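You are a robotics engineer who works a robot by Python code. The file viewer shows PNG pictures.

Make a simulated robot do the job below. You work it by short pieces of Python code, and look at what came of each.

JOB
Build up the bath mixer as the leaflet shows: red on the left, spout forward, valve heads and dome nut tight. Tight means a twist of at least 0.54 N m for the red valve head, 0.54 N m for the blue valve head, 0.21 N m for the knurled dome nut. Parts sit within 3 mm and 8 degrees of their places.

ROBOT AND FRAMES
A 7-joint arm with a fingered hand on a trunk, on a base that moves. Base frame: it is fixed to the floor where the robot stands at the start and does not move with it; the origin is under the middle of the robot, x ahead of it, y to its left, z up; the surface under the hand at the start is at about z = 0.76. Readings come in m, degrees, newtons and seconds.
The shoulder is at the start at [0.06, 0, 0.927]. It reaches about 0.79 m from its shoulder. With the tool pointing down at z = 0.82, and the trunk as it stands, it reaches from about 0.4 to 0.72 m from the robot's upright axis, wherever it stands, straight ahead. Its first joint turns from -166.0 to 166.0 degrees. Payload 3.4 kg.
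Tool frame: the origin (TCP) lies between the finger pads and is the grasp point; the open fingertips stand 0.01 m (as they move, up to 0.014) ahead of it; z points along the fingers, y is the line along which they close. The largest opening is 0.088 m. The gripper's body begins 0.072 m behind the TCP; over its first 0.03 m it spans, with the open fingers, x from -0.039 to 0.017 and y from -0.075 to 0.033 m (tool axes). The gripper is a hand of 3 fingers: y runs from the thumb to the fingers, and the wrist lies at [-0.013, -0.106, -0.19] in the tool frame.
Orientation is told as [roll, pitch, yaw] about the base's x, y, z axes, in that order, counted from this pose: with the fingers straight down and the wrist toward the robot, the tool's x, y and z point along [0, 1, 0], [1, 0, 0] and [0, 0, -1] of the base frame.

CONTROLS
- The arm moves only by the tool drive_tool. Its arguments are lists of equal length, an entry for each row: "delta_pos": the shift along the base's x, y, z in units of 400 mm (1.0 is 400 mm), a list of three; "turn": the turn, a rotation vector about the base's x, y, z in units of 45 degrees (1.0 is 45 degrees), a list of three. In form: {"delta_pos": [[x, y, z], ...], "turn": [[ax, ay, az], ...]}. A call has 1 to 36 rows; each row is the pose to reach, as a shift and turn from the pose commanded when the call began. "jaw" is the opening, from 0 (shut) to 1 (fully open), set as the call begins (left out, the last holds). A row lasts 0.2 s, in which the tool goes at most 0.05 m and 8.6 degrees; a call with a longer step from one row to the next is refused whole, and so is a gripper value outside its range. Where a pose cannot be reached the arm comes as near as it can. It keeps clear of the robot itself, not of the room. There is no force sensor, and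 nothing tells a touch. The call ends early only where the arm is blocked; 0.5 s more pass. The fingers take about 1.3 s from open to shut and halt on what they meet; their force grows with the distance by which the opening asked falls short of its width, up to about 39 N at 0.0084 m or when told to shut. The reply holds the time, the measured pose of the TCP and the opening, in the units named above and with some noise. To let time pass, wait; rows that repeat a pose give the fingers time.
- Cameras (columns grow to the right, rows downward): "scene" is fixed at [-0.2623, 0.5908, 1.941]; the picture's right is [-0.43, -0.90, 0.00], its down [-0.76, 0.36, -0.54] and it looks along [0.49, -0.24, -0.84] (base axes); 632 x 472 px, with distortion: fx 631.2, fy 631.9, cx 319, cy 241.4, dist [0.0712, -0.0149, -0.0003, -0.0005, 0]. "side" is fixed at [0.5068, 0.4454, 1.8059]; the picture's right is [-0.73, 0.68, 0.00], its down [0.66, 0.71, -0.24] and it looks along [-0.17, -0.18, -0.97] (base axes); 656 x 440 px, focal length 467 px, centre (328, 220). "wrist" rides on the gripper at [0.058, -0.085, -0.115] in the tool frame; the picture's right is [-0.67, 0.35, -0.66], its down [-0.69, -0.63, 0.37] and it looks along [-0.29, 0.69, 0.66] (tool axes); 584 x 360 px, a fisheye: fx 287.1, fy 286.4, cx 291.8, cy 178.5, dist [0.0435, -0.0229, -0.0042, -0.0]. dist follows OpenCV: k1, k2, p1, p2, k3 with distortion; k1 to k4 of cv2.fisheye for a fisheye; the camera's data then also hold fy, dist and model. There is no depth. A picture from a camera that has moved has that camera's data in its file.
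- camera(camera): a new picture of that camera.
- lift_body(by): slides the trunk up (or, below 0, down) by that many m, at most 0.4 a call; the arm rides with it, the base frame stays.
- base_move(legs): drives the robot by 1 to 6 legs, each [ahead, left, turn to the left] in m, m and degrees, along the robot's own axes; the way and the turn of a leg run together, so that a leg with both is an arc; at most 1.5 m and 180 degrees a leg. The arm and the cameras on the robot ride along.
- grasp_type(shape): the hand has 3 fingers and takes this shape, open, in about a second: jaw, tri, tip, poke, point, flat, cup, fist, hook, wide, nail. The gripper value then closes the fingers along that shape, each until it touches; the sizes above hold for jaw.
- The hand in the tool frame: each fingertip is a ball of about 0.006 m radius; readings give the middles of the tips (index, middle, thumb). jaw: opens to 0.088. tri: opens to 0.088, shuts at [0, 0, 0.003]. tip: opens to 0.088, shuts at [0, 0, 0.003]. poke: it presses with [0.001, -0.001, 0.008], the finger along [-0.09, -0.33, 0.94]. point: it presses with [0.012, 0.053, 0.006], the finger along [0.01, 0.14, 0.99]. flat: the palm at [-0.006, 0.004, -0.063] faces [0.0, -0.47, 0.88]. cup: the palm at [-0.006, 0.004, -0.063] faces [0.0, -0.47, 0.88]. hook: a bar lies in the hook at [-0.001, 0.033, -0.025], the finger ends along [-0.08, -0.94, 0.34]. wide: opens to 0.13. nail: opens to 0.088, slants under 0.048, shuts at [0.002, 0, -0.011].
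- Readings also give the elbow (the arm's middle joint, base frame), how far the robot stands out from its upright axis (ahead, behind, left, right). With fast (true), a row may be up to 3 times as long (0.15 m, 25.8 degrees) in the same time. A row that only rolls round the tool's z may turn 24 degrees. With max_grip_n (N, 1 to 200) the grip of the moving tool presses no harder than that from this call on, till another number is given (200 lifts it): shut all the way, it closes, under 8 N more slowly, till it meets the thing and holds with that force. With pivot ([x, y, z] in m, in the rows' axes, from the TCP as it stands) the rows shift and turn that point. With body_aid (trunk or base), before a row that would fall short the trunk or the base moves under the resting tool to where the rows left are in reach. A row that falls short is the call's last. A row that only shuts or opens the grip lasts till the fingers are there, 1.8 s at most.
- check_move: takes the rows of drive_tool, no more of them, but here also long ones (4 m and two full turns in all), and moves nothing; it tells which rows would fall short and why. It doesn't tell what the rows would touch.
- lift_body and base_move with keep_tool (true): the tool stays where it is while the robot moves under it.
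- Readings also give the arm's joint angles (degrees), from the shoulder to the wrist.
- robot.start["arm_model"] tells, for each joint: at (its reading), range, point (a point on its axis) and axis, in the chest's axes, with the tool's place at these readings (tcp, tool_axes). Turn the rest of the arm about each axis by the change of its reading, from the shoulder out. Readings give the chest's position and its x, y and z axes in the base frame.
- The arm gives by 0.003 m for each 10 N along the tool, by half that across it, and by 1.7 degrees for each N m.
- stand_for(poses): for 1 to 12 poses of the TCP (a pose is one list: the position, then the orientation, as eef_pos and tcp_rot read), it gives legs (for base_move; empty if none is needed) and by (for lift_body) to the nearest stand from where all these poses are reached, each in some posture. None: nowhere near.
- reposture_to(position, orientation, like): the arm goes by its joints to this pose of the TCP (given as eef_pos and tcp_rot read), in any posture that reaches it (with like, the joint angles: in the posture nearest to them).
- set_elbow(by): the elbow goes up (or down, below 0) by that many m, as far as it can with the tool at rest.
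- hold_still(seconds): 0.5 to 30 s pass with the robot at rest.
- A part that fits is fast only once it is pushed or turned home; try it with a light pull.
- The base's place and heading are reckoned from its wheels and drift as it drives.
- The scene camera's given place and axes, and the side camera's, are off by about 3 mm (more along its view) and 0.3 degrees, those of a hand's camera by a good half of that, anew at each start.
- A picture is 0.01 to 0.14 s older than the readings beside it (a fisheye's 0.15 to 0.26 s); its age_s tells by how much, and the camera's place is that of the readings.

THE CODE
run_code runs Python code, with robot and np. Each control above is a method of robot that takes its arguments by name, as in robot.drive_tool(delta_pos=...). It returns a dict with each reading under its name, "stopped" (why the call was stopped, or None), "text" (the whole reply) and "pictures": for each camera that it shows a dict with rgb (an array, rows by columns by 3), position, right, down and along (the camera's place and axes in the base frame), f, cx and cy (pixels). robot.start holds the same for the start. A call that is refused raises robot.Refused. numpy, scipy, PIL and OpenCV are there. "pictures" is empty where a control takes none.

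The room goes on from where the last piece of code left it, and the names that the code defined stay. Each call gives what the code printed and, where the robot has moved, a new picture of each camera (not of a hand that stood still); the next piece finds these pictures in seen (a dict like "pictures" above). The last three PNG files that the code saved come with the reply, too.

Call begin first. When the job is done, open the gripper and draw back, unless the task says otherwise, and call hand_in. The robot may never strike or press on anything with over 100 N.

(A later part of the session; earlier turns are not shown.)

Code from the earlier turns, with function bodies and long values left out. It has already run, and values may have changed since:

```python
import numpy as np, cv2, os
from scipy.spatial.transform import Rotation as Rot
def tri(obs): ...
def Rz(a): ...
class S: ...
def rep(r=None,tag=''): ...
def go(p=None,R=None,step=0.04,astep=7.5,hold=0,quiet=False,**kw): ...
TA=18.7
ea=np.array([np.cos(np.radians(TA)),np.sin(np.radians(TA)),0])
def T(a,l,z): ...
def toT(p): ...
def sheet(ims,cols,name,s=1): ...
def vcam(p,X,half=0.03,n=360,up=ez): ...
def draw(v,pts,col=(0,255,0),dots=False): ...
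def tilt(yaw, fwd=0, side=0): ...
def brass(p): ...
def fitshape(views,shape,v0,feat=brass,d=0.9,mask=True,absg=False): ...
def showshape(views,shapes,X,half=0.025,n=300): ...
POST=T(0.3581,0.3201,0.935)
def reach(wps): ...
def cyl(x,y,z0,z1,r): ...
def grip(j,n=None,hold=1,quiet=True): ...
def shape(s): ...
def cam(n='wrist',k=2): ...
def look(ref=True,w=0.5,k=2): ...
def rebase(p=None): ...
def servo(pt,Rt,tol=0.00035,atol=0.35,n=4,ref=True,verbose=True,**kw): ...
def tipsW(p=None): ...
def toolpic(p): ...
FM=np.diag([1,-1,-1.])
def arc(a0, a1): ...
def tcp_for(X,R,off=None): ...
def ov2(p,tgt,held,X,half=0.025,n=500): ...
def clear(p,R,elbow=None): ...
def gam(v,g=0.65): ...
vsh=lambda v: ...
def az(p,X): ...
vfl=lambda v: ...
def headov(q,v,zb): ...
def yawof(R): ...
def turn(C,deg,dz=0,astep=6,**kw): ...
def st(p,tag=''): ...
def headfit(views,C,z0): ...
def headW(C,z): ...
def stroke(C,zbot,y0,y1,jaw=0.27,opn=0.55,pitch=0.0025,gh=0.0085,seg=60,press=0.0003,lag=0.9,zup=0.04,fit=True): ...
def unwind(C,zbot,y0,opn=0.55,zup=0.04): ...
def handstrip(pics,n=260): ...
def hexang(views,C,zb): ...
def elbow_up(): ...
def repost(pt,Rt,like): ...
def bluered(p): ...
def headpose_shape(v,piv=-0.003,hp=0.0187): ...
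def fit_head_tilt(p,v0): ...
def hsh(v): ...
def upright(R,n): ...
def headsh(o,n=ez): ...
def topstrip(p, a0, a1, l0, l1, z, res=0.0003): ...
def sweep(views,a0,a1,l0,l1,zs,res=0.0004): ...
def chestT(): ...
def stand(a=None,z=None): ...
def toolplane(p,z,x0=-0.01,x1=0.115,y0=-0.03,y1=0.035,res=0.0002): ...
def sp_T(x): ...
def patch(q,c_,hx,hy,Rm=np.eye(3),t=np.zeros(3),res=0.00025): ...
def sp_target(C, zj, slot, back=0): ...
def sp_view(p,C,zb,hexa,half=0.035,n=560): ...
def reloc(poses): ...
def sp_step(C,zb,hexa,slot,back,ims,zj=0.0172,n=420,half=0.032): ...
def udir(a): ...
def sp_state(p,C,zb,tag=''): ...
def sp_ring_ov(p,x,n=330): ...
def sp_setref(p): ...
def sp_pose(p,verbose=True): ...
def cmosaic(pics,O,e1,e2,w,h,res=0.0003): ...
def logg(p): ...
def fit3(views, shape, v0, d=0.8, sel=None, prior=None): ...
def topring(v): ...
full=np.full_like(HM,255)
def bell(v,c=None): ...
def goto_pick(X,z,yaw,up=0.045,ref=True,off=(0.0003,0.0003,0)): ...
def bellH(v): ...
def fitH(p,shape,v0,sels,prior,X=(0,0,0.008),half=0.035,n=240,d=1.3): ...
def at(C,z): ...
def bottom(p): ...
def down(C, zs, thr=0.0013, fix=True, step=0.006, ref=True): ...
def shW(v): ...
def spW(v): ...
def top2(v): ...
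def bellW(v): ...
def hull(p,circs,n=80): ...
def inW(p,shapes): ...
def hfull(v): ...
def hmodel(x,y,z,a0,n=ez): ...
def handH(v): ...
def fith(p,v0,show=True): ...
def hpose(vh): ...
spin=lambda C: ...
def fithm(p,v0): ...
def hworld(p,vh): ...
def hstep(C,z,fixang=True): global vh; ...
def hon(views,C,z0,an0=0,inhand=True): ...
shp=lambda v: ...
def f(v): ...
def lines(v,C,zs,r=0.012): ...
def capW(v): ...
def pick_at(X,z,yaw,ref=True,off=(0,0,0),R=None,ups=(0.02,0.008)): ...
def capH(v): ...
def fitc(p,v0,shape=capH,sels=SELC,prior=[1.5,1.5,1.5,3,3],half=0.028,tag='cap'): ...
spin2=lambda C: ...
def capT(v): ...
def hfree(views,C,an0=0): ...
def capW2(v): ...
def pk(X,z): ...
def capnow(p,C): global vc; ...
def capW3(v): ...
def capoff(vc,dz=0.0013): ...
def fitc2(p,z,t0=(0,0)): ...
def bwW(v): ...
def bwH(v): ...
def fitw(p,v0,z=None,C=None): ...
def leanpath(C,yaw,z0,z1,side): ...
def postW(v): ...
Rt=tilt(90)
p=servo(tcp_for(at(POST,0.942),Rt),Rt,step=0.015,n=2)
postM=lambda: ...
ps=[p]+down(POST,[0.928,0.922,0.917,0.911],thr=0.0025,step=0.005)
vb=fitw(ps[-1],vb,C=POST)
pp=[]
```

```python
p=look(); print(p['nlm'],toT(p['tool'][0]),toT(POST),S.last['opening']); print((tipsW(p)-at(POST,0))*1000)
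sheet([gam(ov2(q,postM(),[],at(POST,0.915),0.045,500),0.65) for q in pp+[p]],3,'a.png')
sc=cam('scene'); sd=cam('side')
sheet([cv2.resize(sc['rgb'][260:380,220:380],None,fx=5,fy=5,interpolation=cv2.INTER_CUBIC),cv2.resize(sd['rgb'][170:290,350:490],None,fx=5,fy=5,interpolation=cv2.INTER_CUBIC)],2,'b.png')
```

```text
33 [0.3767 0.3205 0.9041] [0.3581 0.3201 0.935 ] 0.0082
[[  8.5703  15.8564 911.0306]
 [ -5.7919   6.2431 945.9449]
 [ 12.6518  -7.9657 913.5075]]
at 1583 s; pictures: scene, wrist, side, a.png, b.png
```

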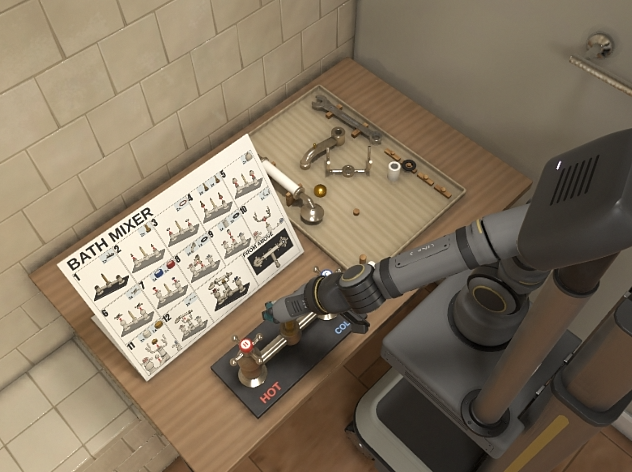

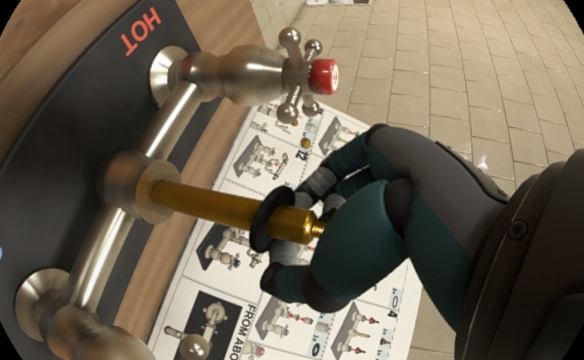

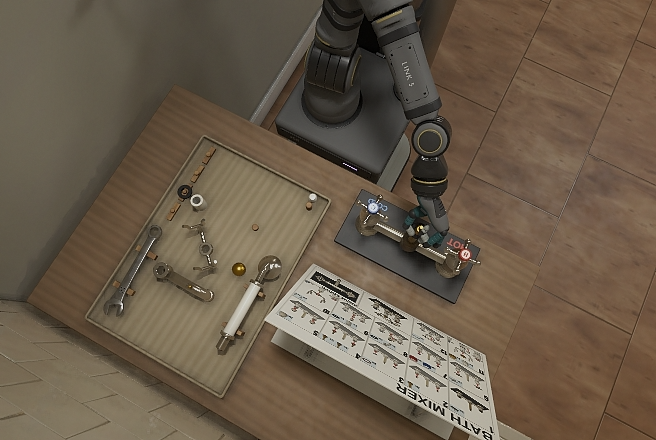

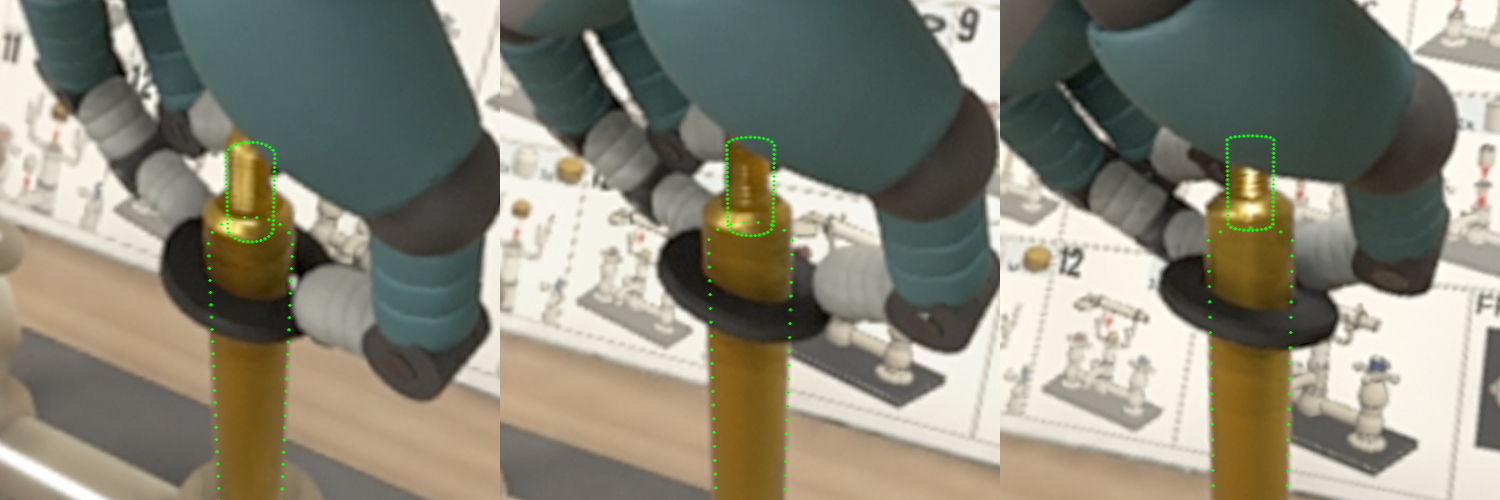

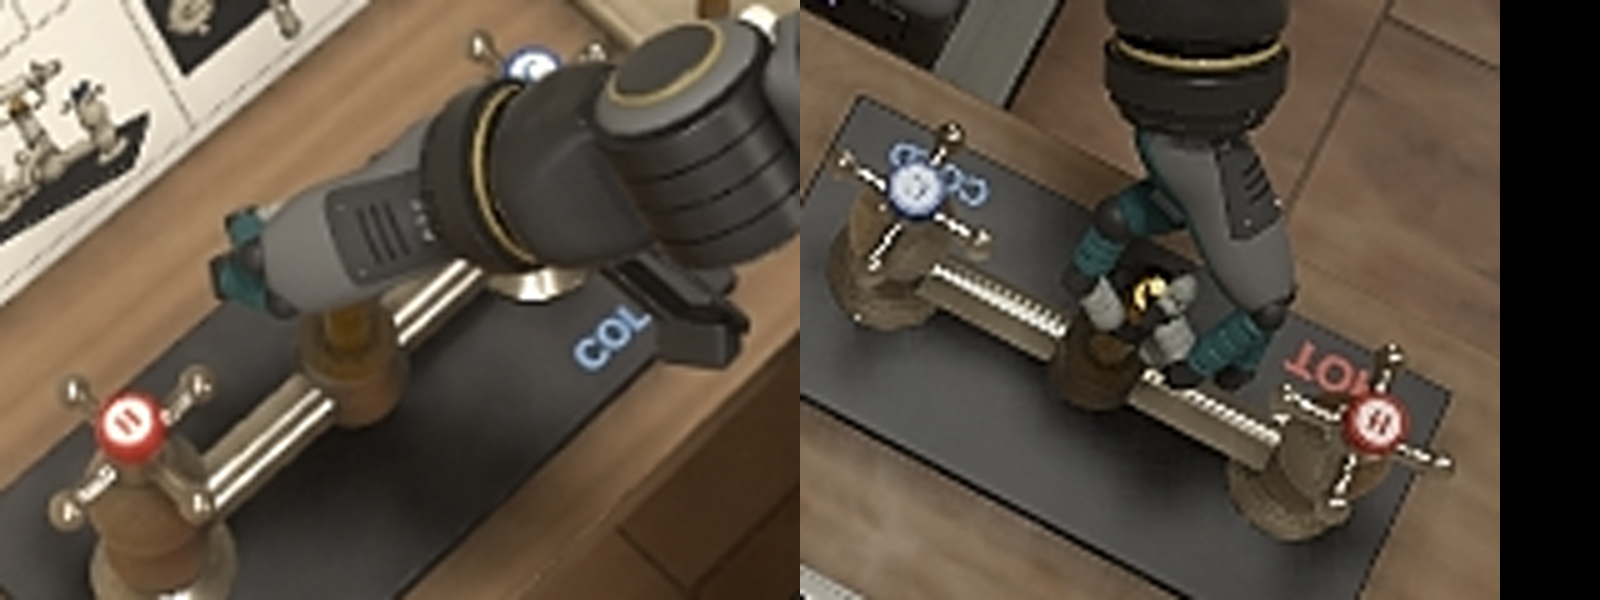

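```python
rebase(p)
grip(0.35,hold=2); pa=look(); rebase(pa)
go(S.p+[0,0,0.05],step=0.01,quiet=True)
go(at(POST,0.975),tilt(80),quiet=True); vs=[look()]
go(at(POST,0.965)+0.02*ea,tilt(40),quiet=True); vs.append(look())
go(at(POST,0.965)+0.02*ea,tilt(115),quiet=True); vs.append(look())
sheet([gam(vcam(q,at(POST,0.875),0.075,500),0.7) for q in [pa]+vs[:2]],3,'a.png')
for q in vs: q['mask']=full
v,s=fit3(vs,lambda v:[[((v[0],v[1],v[2]),0.0167)]],[POST[0],POST[1],0.836]); print((v-at(POST,0))*1000,s)
sheet([gam(q,0.7) for q in showshape(vs,[[(v,0.0167)]],at(POST,0.835),0.03,400)],3,'b.png')
```

```text
[ -0.5813  -0.0883 835.4301] 0.7428737
at 1595 s; pictures: scene, wrist, side, a.png, b.png
```

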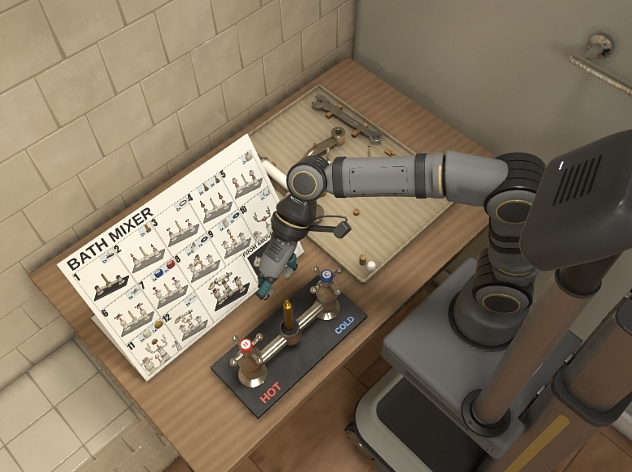

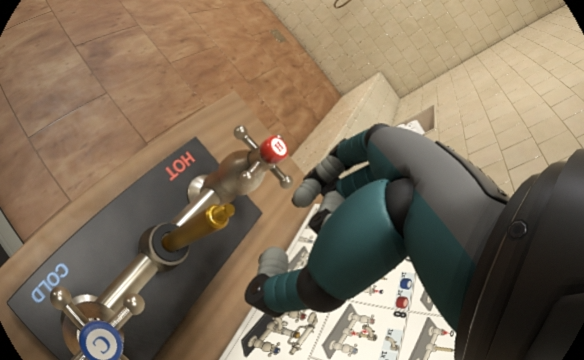

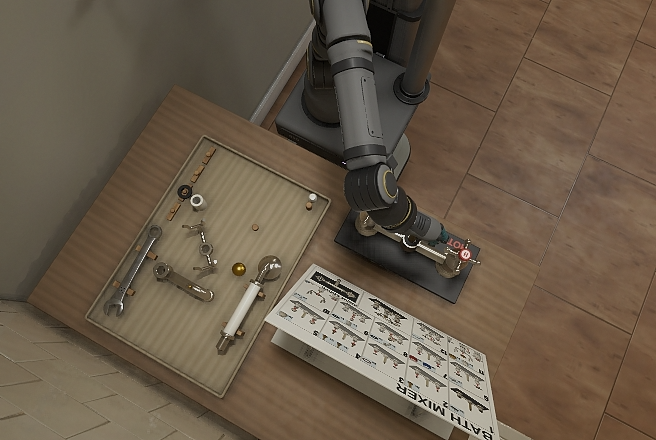

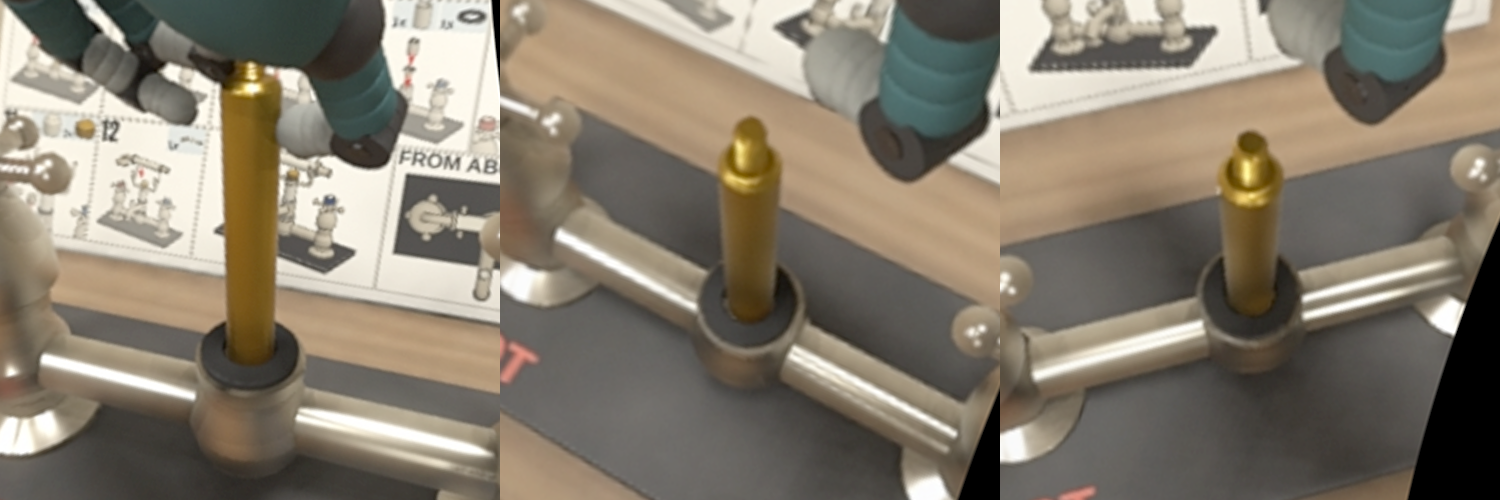

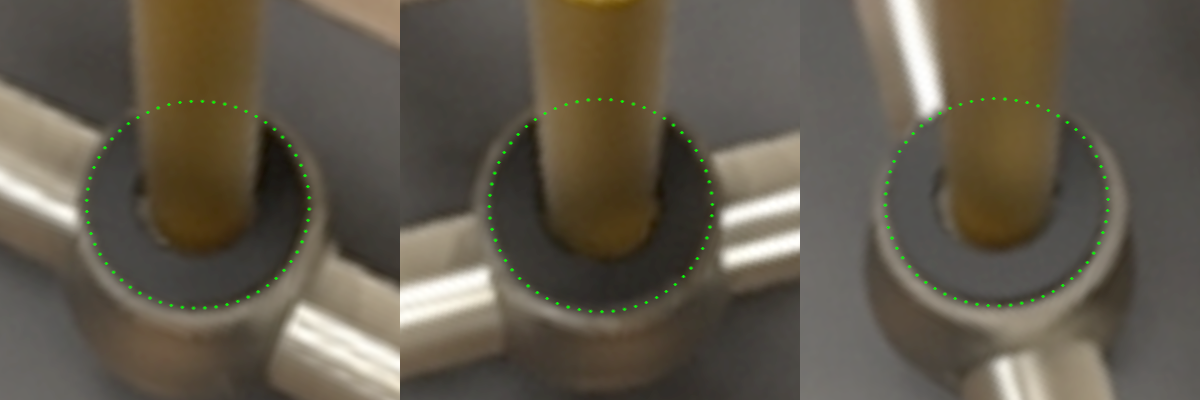

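```python
def postF(v): return [cyl(v[0],v[1],0.87,v[2],v[3]),cyl(v[0],v[1],v[2]+0.002,v[4],v[5])]
v,s=fitshape(vs,postF,[POST[0],POST[1],0.919,0.0078,0.937,0.0038],brass,mask=False); print('post',((v[:2]-POST[:2])*1000).round(2),(v[2:]*1000).round(1),s); PF=v
go(S.p+[0,0,0.03],tilt(85),quiet=True)
go(T(0.46,0.10,1.0),tilt(55),quiet=True); go(T(0.60,-0.06,0.93),tilt(30),quiet=True); shape('tri'); grip(0.4,200)
V7=[]
for w in [(T(0.655,-0.13,0.86),tilt(50)),(T(0.667,-0.15,0.845),tilt(18.7)),(T(0.69,-0.13,0.85),tilt(18.7,22)),(T(0.667,-0.10,0.85),tilt(-15))]:
    ok=reach([w]); print(ok[0],clear(*w))
    if not ok[0]: print(ok[1]); continue
    go(*w,quiet=True); V7.append(look(False)); print(S.last['joint angles']); V7[-1]['mask']=full
sheet([gam(vcam(p,T(0.668,-0.06,0.785),0.085,700),0.7) for p in V7],2,'a.png')
```

```text
post [-0.22  0.1 ] [923.7   7.4 935.5   5. ] 0.31274936
True {'cam': np.float64(0.252), 'wrist': np.float64(0.298), 'body': np.float64(0.262), 'fore': np.float64(0.291), 'tips': np.float64(0.242)}
[15.3, 40.5, -13.7, 66.9, 46.9, 59.0, -75.4]
True {'cam': np.float64(0.216), 'wrist': np.float64(0.266), 'body': np.float64(0.263), 'fore': np.float64(0.269), 'tips': np.float64(0.292)}
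[4.5, 36.8, -23.3, 78.1, 43.1, 38.1, -46.8]
True {'cam': np.float64(0.195), 'wrist': np.float64(0.25), 'body': np.float64(0.243), 'fore': np.float64(0.258), 'tips': np.float64(0.272)}
[26.1, 30.0, 7.8, 96.2, 101.0, 14.7, -114.5]
True {'cam': np.float64(0.128), 'wrist': np.float64(0.158), 'body': np.float64(0.189), 'fore': np.float64(0.168), 'tips': np.float64(0.209)}
[-33.2, 45.6, -60.2, 83.9, 37.3, 36.9, 4.8]
at 1611 s; pictures: scene, wrist, side, a.png
```

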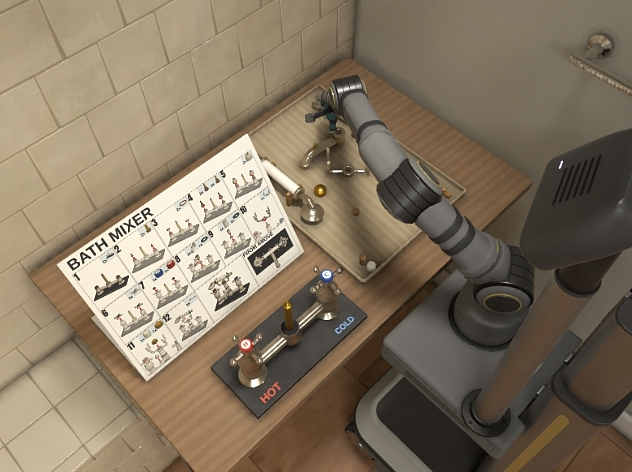

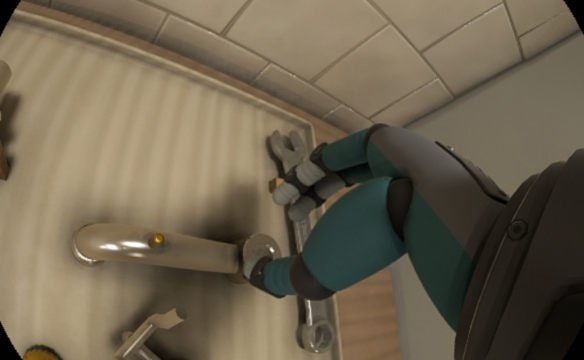

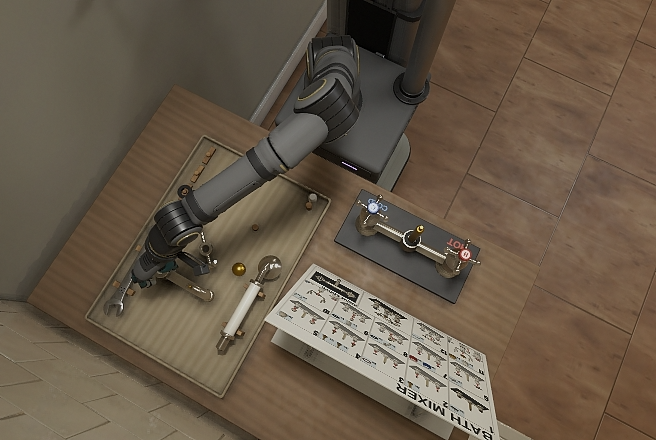

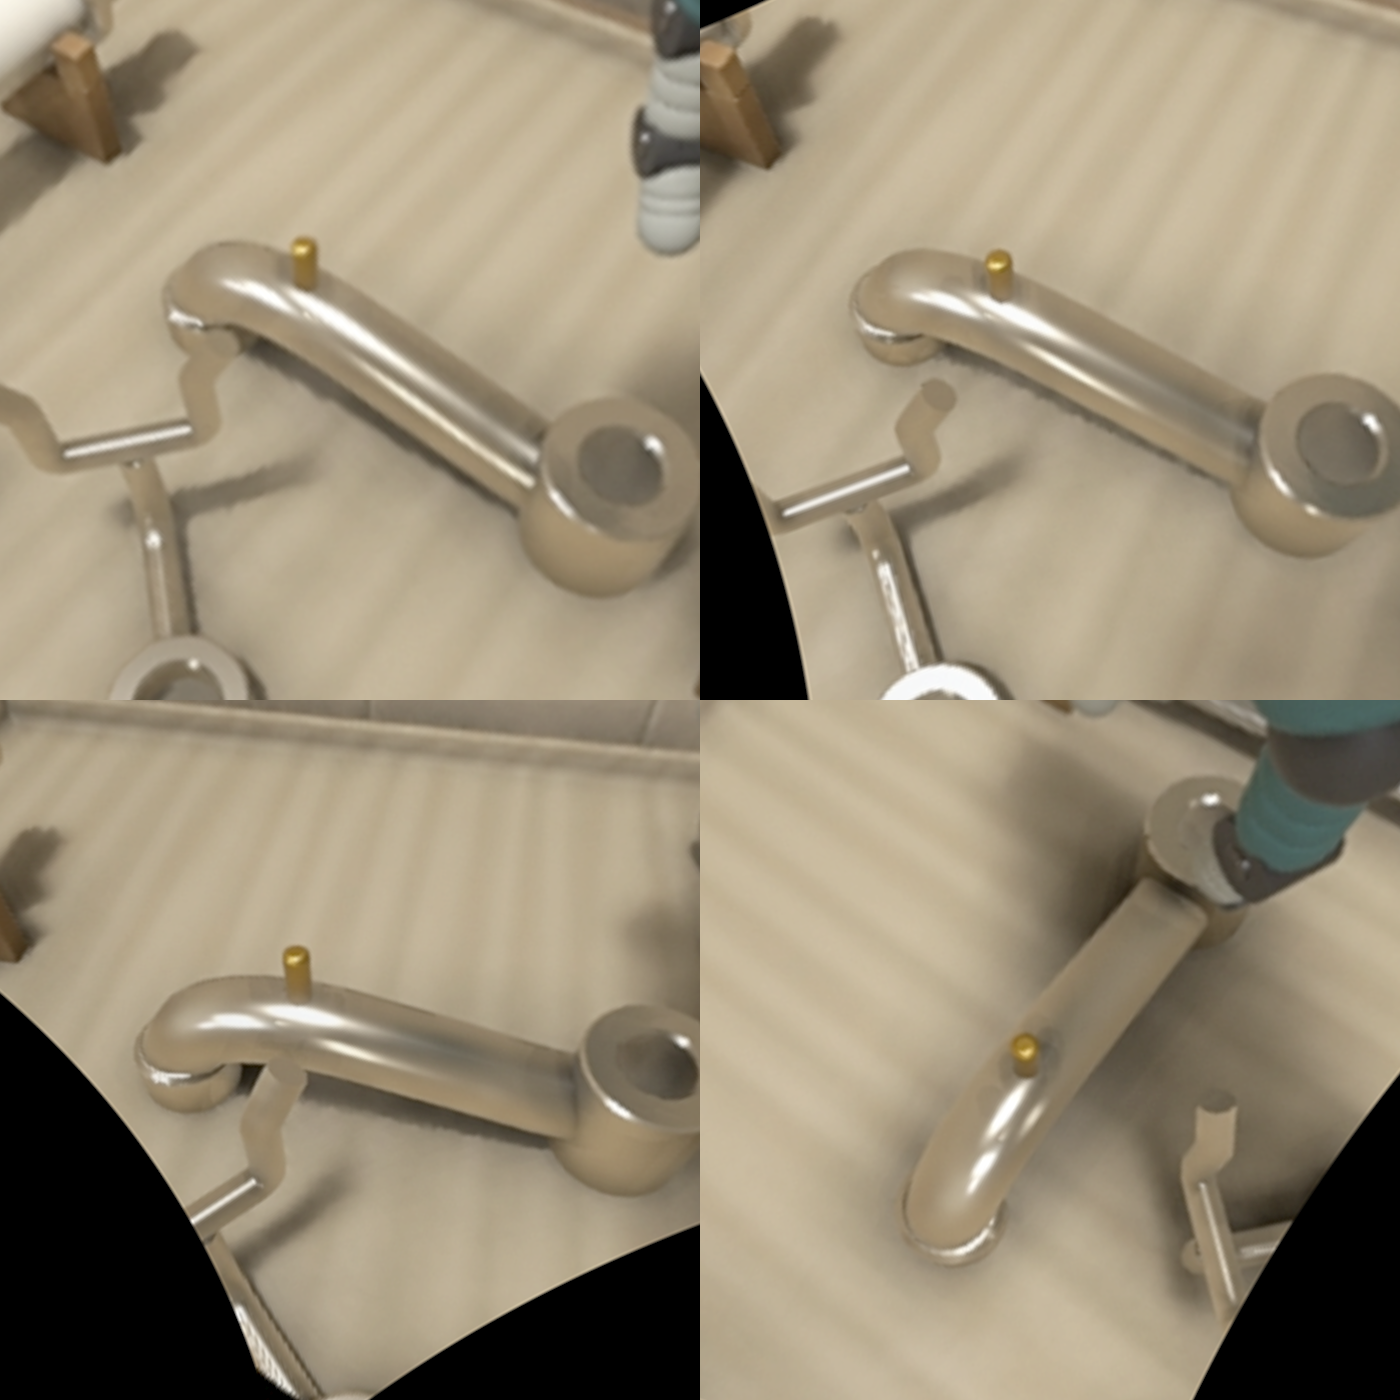

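```python
vv=[vcam(p,T(0.668,-0.06,0.785),0.085,700) for p in V7]
def TT(obs):
    X,r=tri([(vv[i],u-700*(i%2),v-700*(i//2)) for i,u,v in obs]); print((toT(X)*1000).round(1),r); return X
hub=TT([(0,620,467),(1,1337,445),(2,659,1069)])
pin=TT([(0,304,246),(1,998,260),(2,296,956),(3,1025,1045)])
out=TT([(0,213,300),(1,897,305),(2,189,1050),(3,952,1220)])
prong=TT([(1,937,397),(2,287,1076),(3,1216,1101)])
def spoutM(v):
    x,y,an,zt,rh,rb=v[:6]; u=udir(np.degrees(an/0.1)); o=np.array([x,y,0])
    P=lambda r,z:o+r*u+[0,0,z]
    z1,z2,ra,rp,zp,ro,zo,rr=v[6:14]
    return [[(P(0,0.7635),rh),(P(0,zt),rh)],[(P(0,zt),rh-0.0005)],[(P(0,zt),rb)],[(P(0.026,z1),ra,None),(P(0.075,z2),ra,None)],[(P(rp,zp-0.010),0.0028),(P(rp,zp),0.0028)],[(P(ro,zo),rr)]]
d=pin-hub; an=np.arctan2(d[1],d[0]); print(np.degrees(an)-TA,np.linalg.norm(d[:2]),np.linalg.norm((out-hub)[:2]))
v0=[hub[0],hub[1],an*0.1,hub[2],0.017,0.0092,0.781,0.787,0.0105,np.linalg.norm(d[:2]),pin[2],np.linalg.norm((out-hub)[:2]),out[2],0.012]
v,s=fit3(V7,spoutM,v0); print((v*1000).round(1),np.degrees(v[2]/0.1)-TA,s); SPM=v
sheet([gam(q,0.7) for q in showshape(V7,spoutM(v),T(0.668,-0.065,0.785),0.085,700)],2,'a.png')
```

```text
[ 667.2 -128.1  796.5] [0.18, 0.69, 0.84]
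[666.5 -48.8 817.8] [0.25, 0.73, 0.39, 0.74]
[666.7 -16.2 775.2] [1.08, 1.03, 1.63, 2.99]
[629.8 -56.1 830.3] [0.63, 0.51, 0.58]
90.45606092251766 0.0793211084941444 0.11189458180241676
[673.4  92.8 190.8 796.4  17.2   8.7 782.2 780.5  10.7  79.3 817.  111.1 779.8  12.1] 90.64567913827159 0.44153944
at 1611 s; pictures: a.png
```

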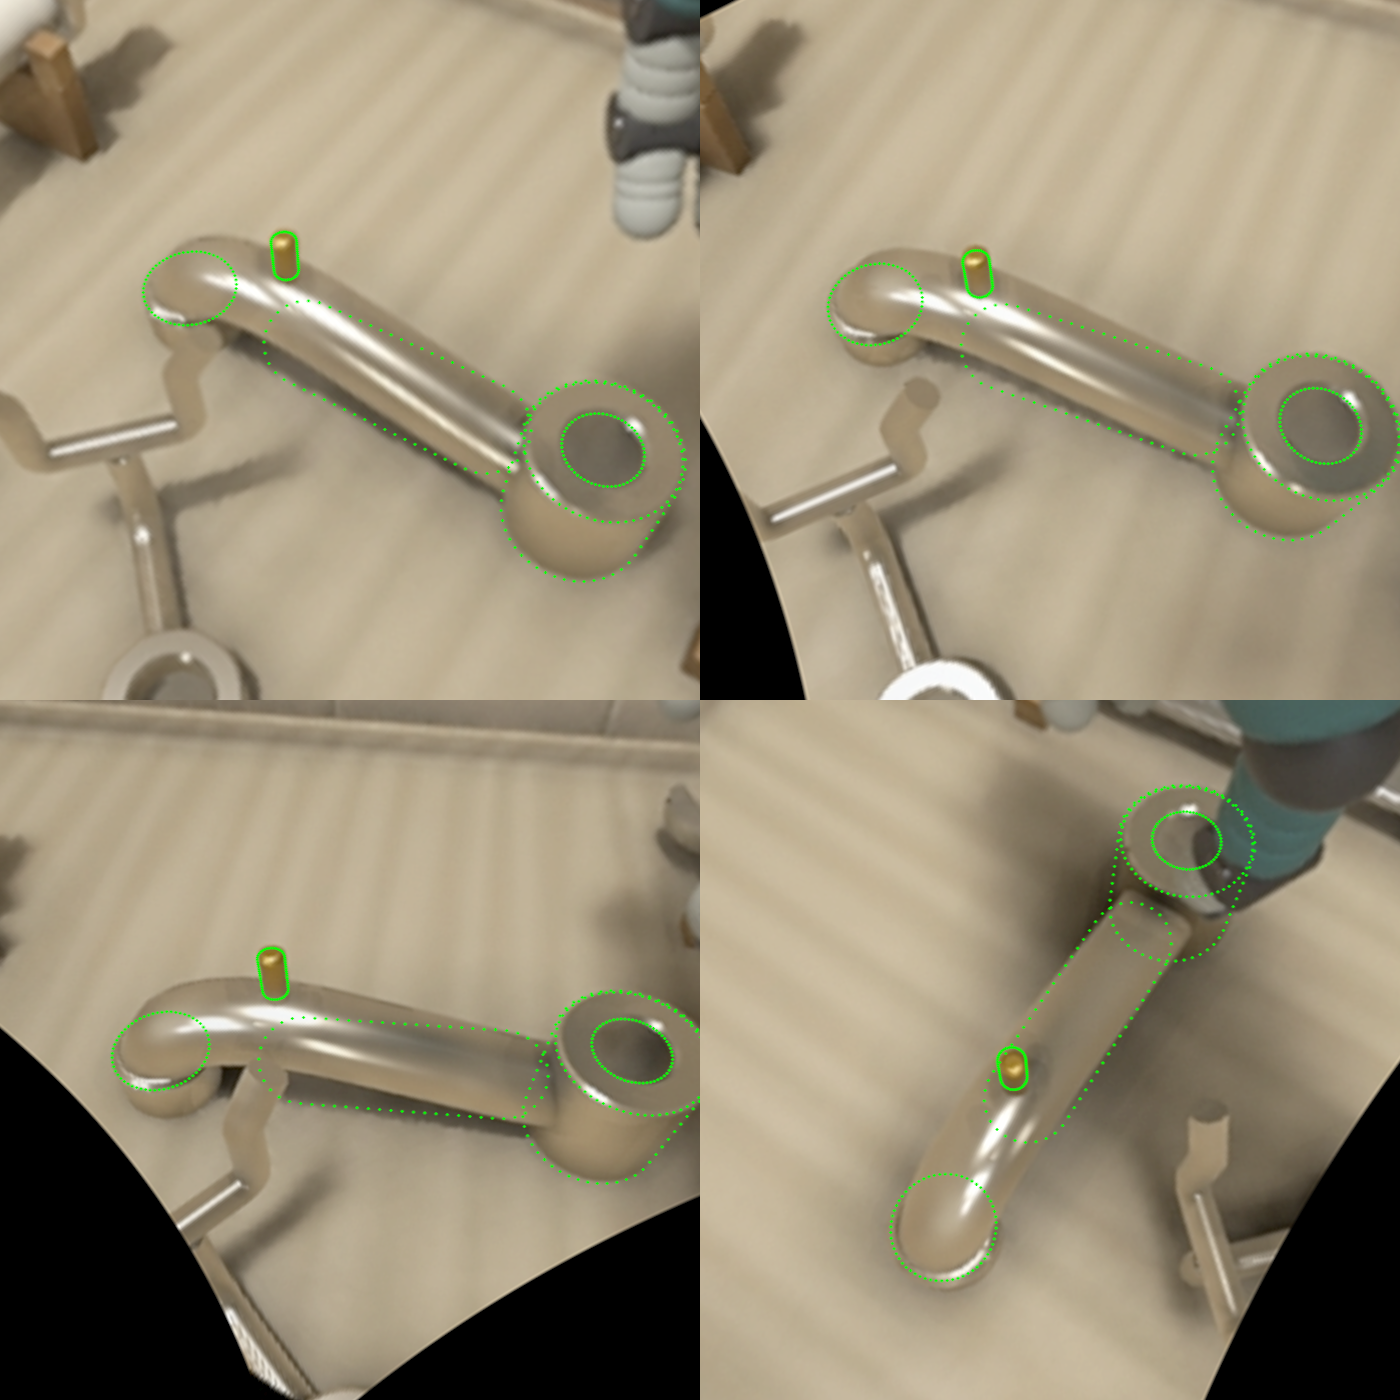

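```python
v0=SPM.copy(); v0[6]=0.780; v0[7]=0.793
v,s=fit3(V7,spoutM,v0); print((v*1000).round(1),np.degrees(v[2]/0.1)-TA,s); SPM=v
an=np.degrees(v[2]/0.1); u=udir(an); rg=0.045; zg=v[6]+(v[7]-v[6])*(rg-0.026)/0.049; G=at(v,zg)+rg*u; print(toT(G))
R=tilt(an-90); grip(0.34); g=G+[0,0,0.002]
go(g+[0,0,0.07],R,quiet=True); p=servo(g+[0,0,0.04],R,n=2,ref=False,step=0.012); p['mask']=full; rebase(p); ps=[p]
go(g+[0,0,0.02],R,quiet=True,step=0.006); p=look(False); print(((p['tool'][0]-S.p)*1000).round(2)); ps.append(p)
def pr(v): draw(v,np.array([prong]),(255,0,255),True); return v
sheet([pr(gam(q,0.7)) for q in showshape(ps,spoutM(SPM),G+[0,0,0.015],0.085,700)],2,'a.png')
```

```text
[673.   92.8 190.7 797.   17.1   8.7 781.9 794.4  10.5  79.1 817.2 110.8 780.1  12.2] 90.53638475601207 0.4617108
[ 0.6668 -0.0829  0.7868]
 servo [-3.63  3.25  1.53] [-0.15 -0.01  0.24] None
 servo [-1.64 -1.17  0.98] [-0.24  0.05  0.28] None
[-0.45 -0.2   1.03]
at 1618 s; pictures: scene, wrist, side, a.png
```

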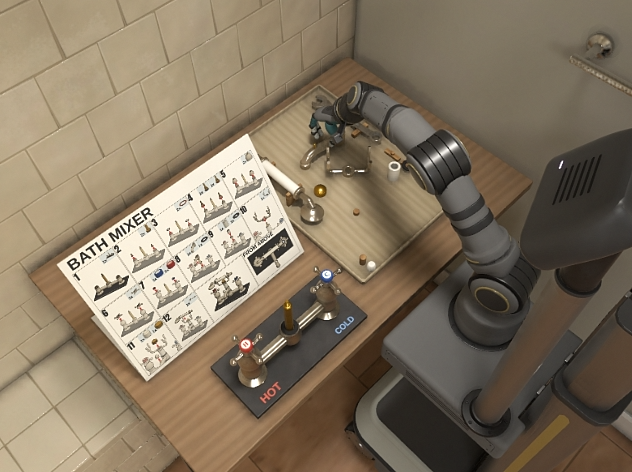

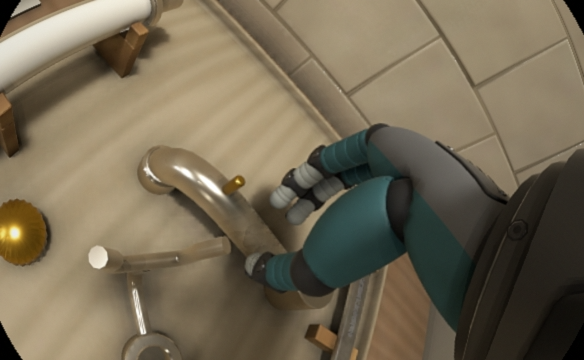

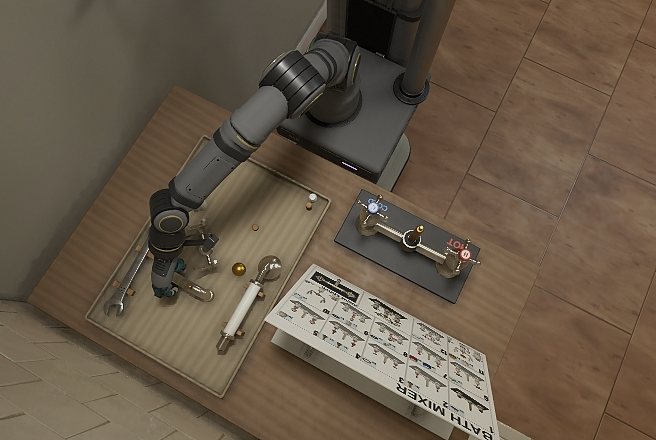

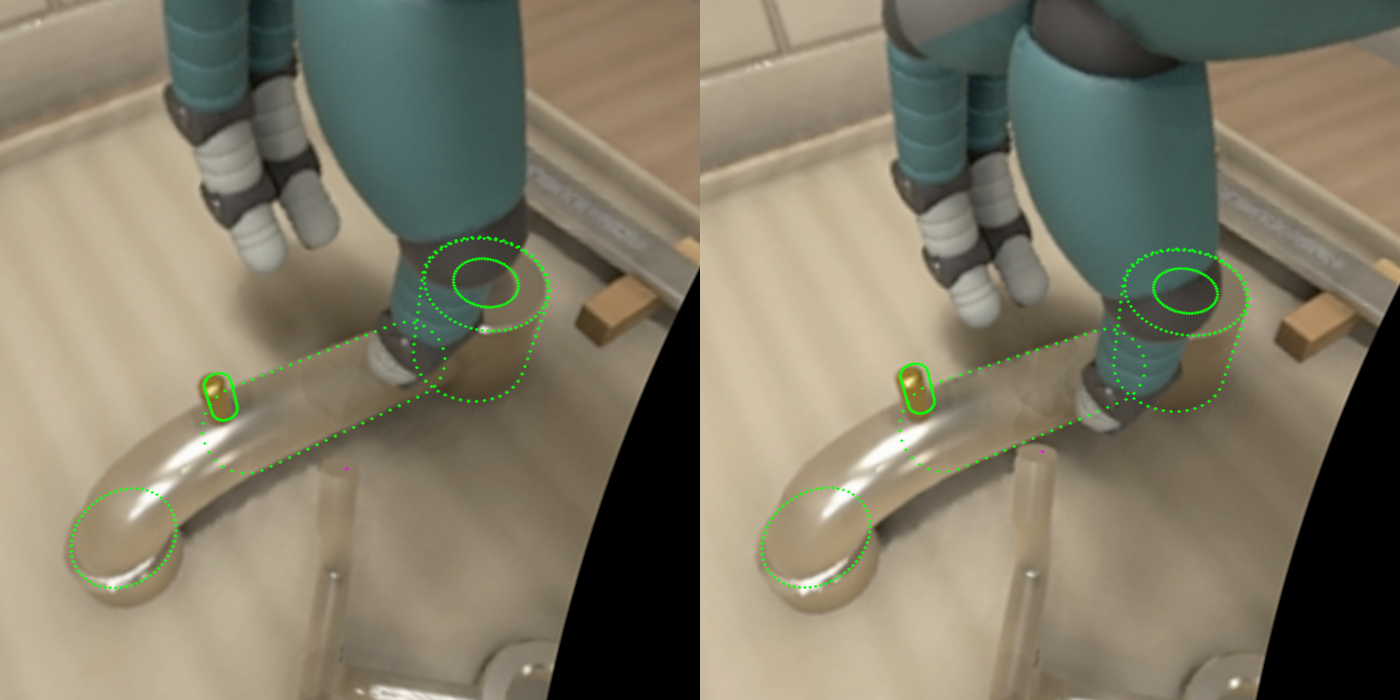

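```python
rebase(p); go(g+[0,0,0.008],R,quiet=True,step=0.006); p=look(False); print(((p['tool'][0]-S.p)*1000).round(2)); rebase(p)
go(g,R,quiet=True,step=0.004); pr0=look(False); print(((pr0['tool'][0]-S.p)*1000).round(2))
def spoutP(v):
    # v: hub bottom centre (3), rotation vector*0.05 (3); spout points along +X
    Rm=Rot.from_rotvec(np.array(v[3:6])/0.05).as_matrix(); o=np.array(v[:3]); n=Rm[:,2]; P=lambda r,z:o+Rm@np.array([r,0,z-0.7635])
    return [[(P(0,0.7635),0.0171,n),(P(0,0.797),0.0171,n)],[(P(0,0.797),0.0087,n)],[(P(0.026,0.7819),0.0105,None),(P(0.075,0.7944),0.0105,None)],[(P(0.0793,0.8072),0.0028,n),(P(0.0793,0.8172),0.0028,n)],[(P(0.1115,0.7801),0.0122,n),(P(0.1115,0.768),0.0122,n)]]
tp,tR=pr0['tool']; M=(tR@FM).T; vs0=np.r_[M@(at(SPM,0.7635)-tp),Rot.from_matrix(M@Rz(an)).as_rotvec()*0.05]; print(vs0*1000)
grip(0.13,200,hold=3); p0=look(False); print(S.last['opening'],S.last['fingertips'],((p0['tool'][0]-S.p)*1000).round(2))
go(S.p+[0,0,0.012],step=0.004,quiet=True); p1=look(False); print(S.last['opening'],((p1['tool'][0]-S.p)*1000).round(2))
sheet([gam(q,0.7) for q in showshape([toolpic(q) for q in (pr0,p0,p1)],spoutP(vs0),np.array([0.01,0,0.0]),0.085,700)],2,'a.png')
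```

```text
[ 0.49 -1.27  0.03]
[-1.13  0.26 -0.16]
[-45.6504  -1.1996 -25.0427   0.0442   0.0749   0.2655]
0.0138 [[0.0081, 0.0116, 0.0033], [-0.0074, 0.0126, 0.0032], [-0.0003, -0.0147, 0.0016]] [-1.32 -0.22 -0.13]
0.015 [-2.27  1.76 -0.16]
at 1626 s; pictures: scene, wrist, side, a.png
```

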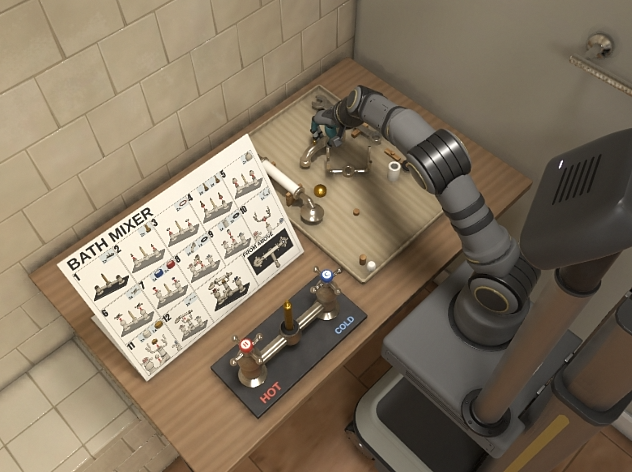

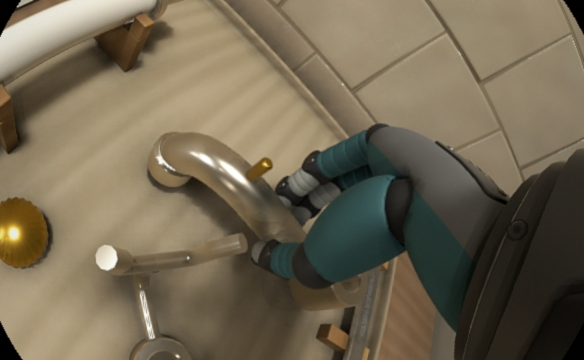

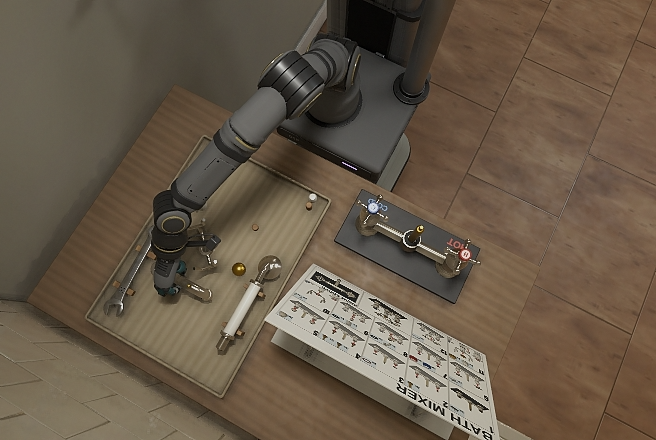

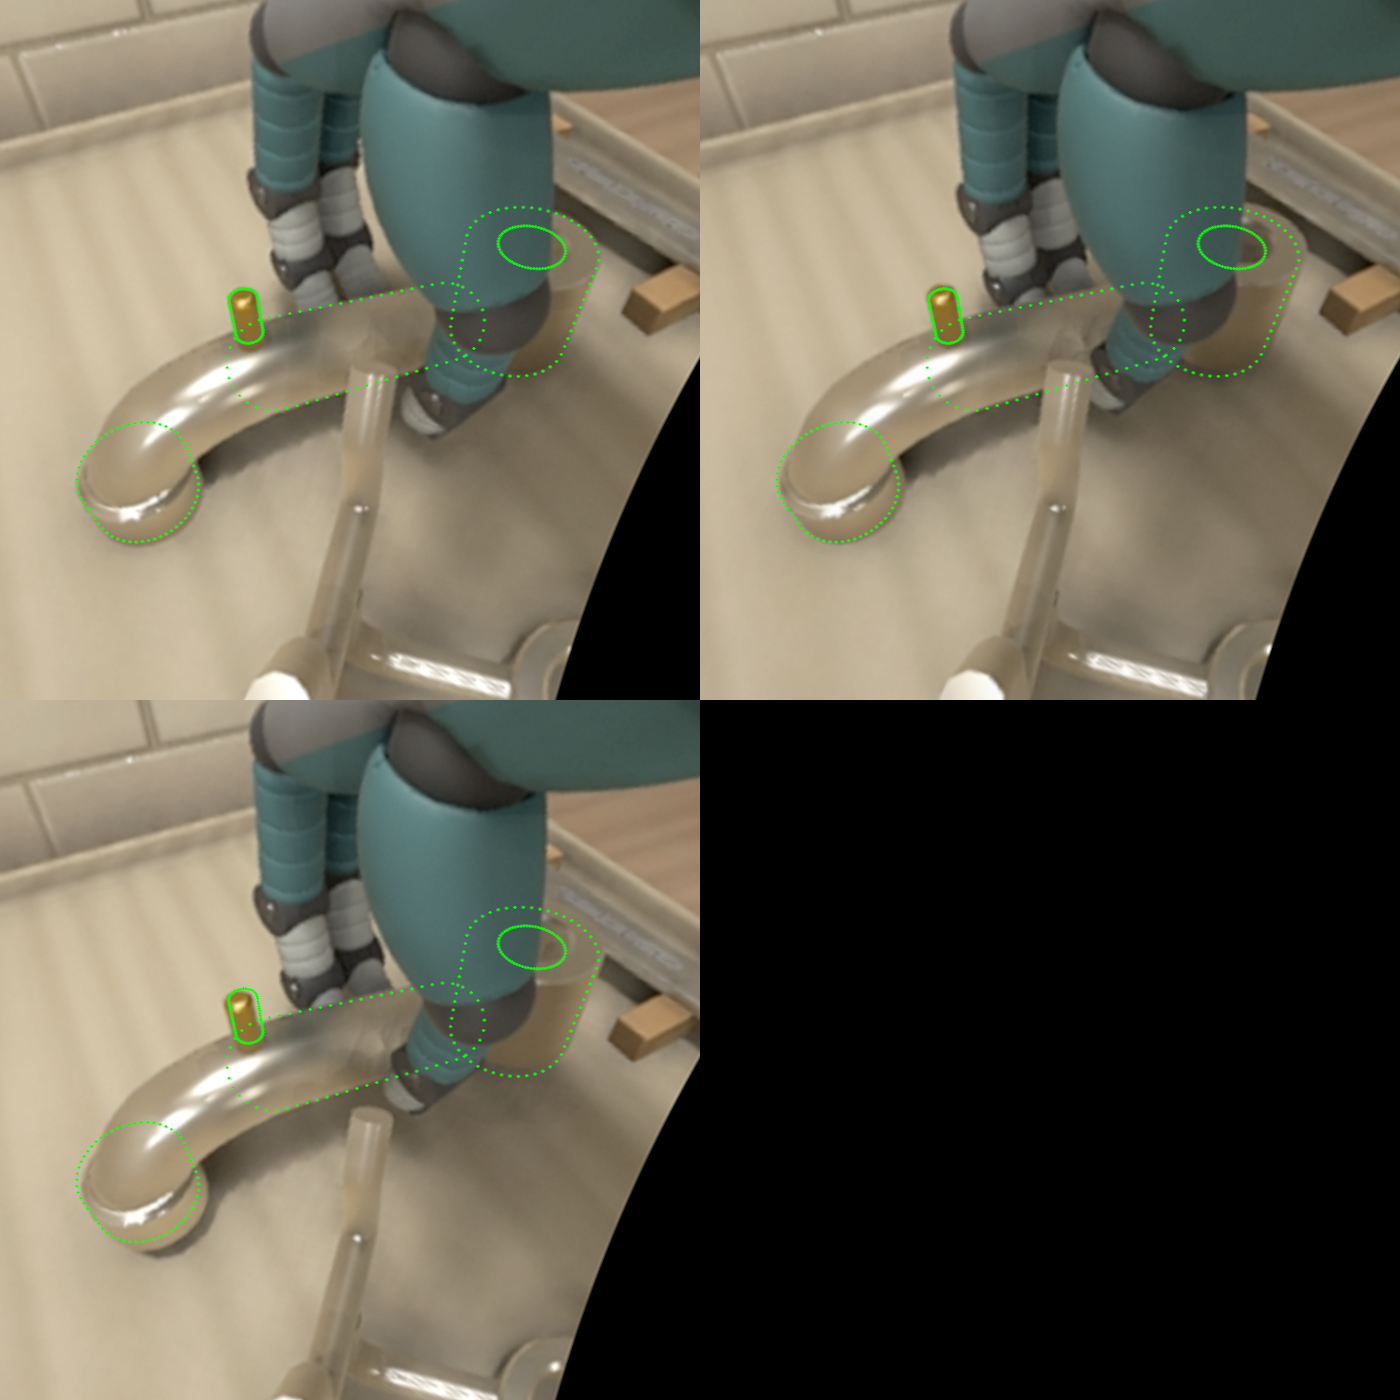

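```python
go(S.p+[0,0,0.05],step=0.01,quiet=True); go(S.p+[0,0,0.05],step=0.02,quiet=True); p2=look(False); print(S.last['opening'])
def selS(P_,N,k,n=420):
    x=P_[:,0]*700/n
    if k==0: return arc(290,110)(P_,N,k)&(P_[:,0]*700/n+0.25*(P_[:,1]*700/n-250)>545-0*x)
    if k==1: return x>545
    if k==2: return (arc(235,285)(P_,N,k)&(x>270)&(x<395))|(arc(55,105)(P_,N,k)&(x>280)&(x<375))
    if k==3: return arc(140,40)(P_,N,k)
    return arc(5,195)(P_,N,k)
def fitS(p,v0,C=None,prior=[2,2,1.5,3,3,3]):
    q=vcam(toolpic(p),np.array([0.01,0,0.0]),0.085,420)
    v,s=fit3([q],spoutP,v0,d=1.2,sel=selS,prior=prior); tp,tR=p['tool']; Rm=tR@FM@Rot.from_rotvec(v[3:]/0.05).as_matrix()
    print('spout',(v[:3]*1000).round(1),'rot',np.degrees(v[3:]/0.05).round(1),round(float(s),3),'open',S.last['opening'],'| world tilt',np.degrees(Rm[:2,2]).round(1),'dir %.1f'%((np.degrees(np.arctan2(Rm[1,0],Rm[0,0]))-TA)%360),'' if C is None else ((tp+tR@FM@v[:3]-at(C,0))*1000).round(1)); return v
va=fitS(pr0,vs0); vs1=fitS(p1,va+np.array([0,0,0.001,0,0.0012,0])); vs2=fitS(p2,vs1)
sheet([gam(showshape([toolpic(q)],spoutP(v_),np.array([0.01,0,0.0]),0.085,750)[0],0.7) for q,v_ in ((p1,vs1),(p2,vs2))],2,'a.png')
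```

```text
0.0148
spout [-45.7  -0.6 -24.5] rot [1.2 0.2 0.9] 0.342 open 0.0148 | world tilt [1.  0.5] dir 91.2 
spout [-46.5   0.  -22.1] rot [2.  2.  0.9] 0.299 open 0.0148 | world tilt [1.2 2.7] dir 91.2 
spout [-47.2  -0.1 -20.5] rot [2.3 3.7 0.9] 0.294 open 0.0148 | world tilt [0.8 4.3] dir 91.3
at 1630 s; pictures: scene, wrist, side, a.png
```

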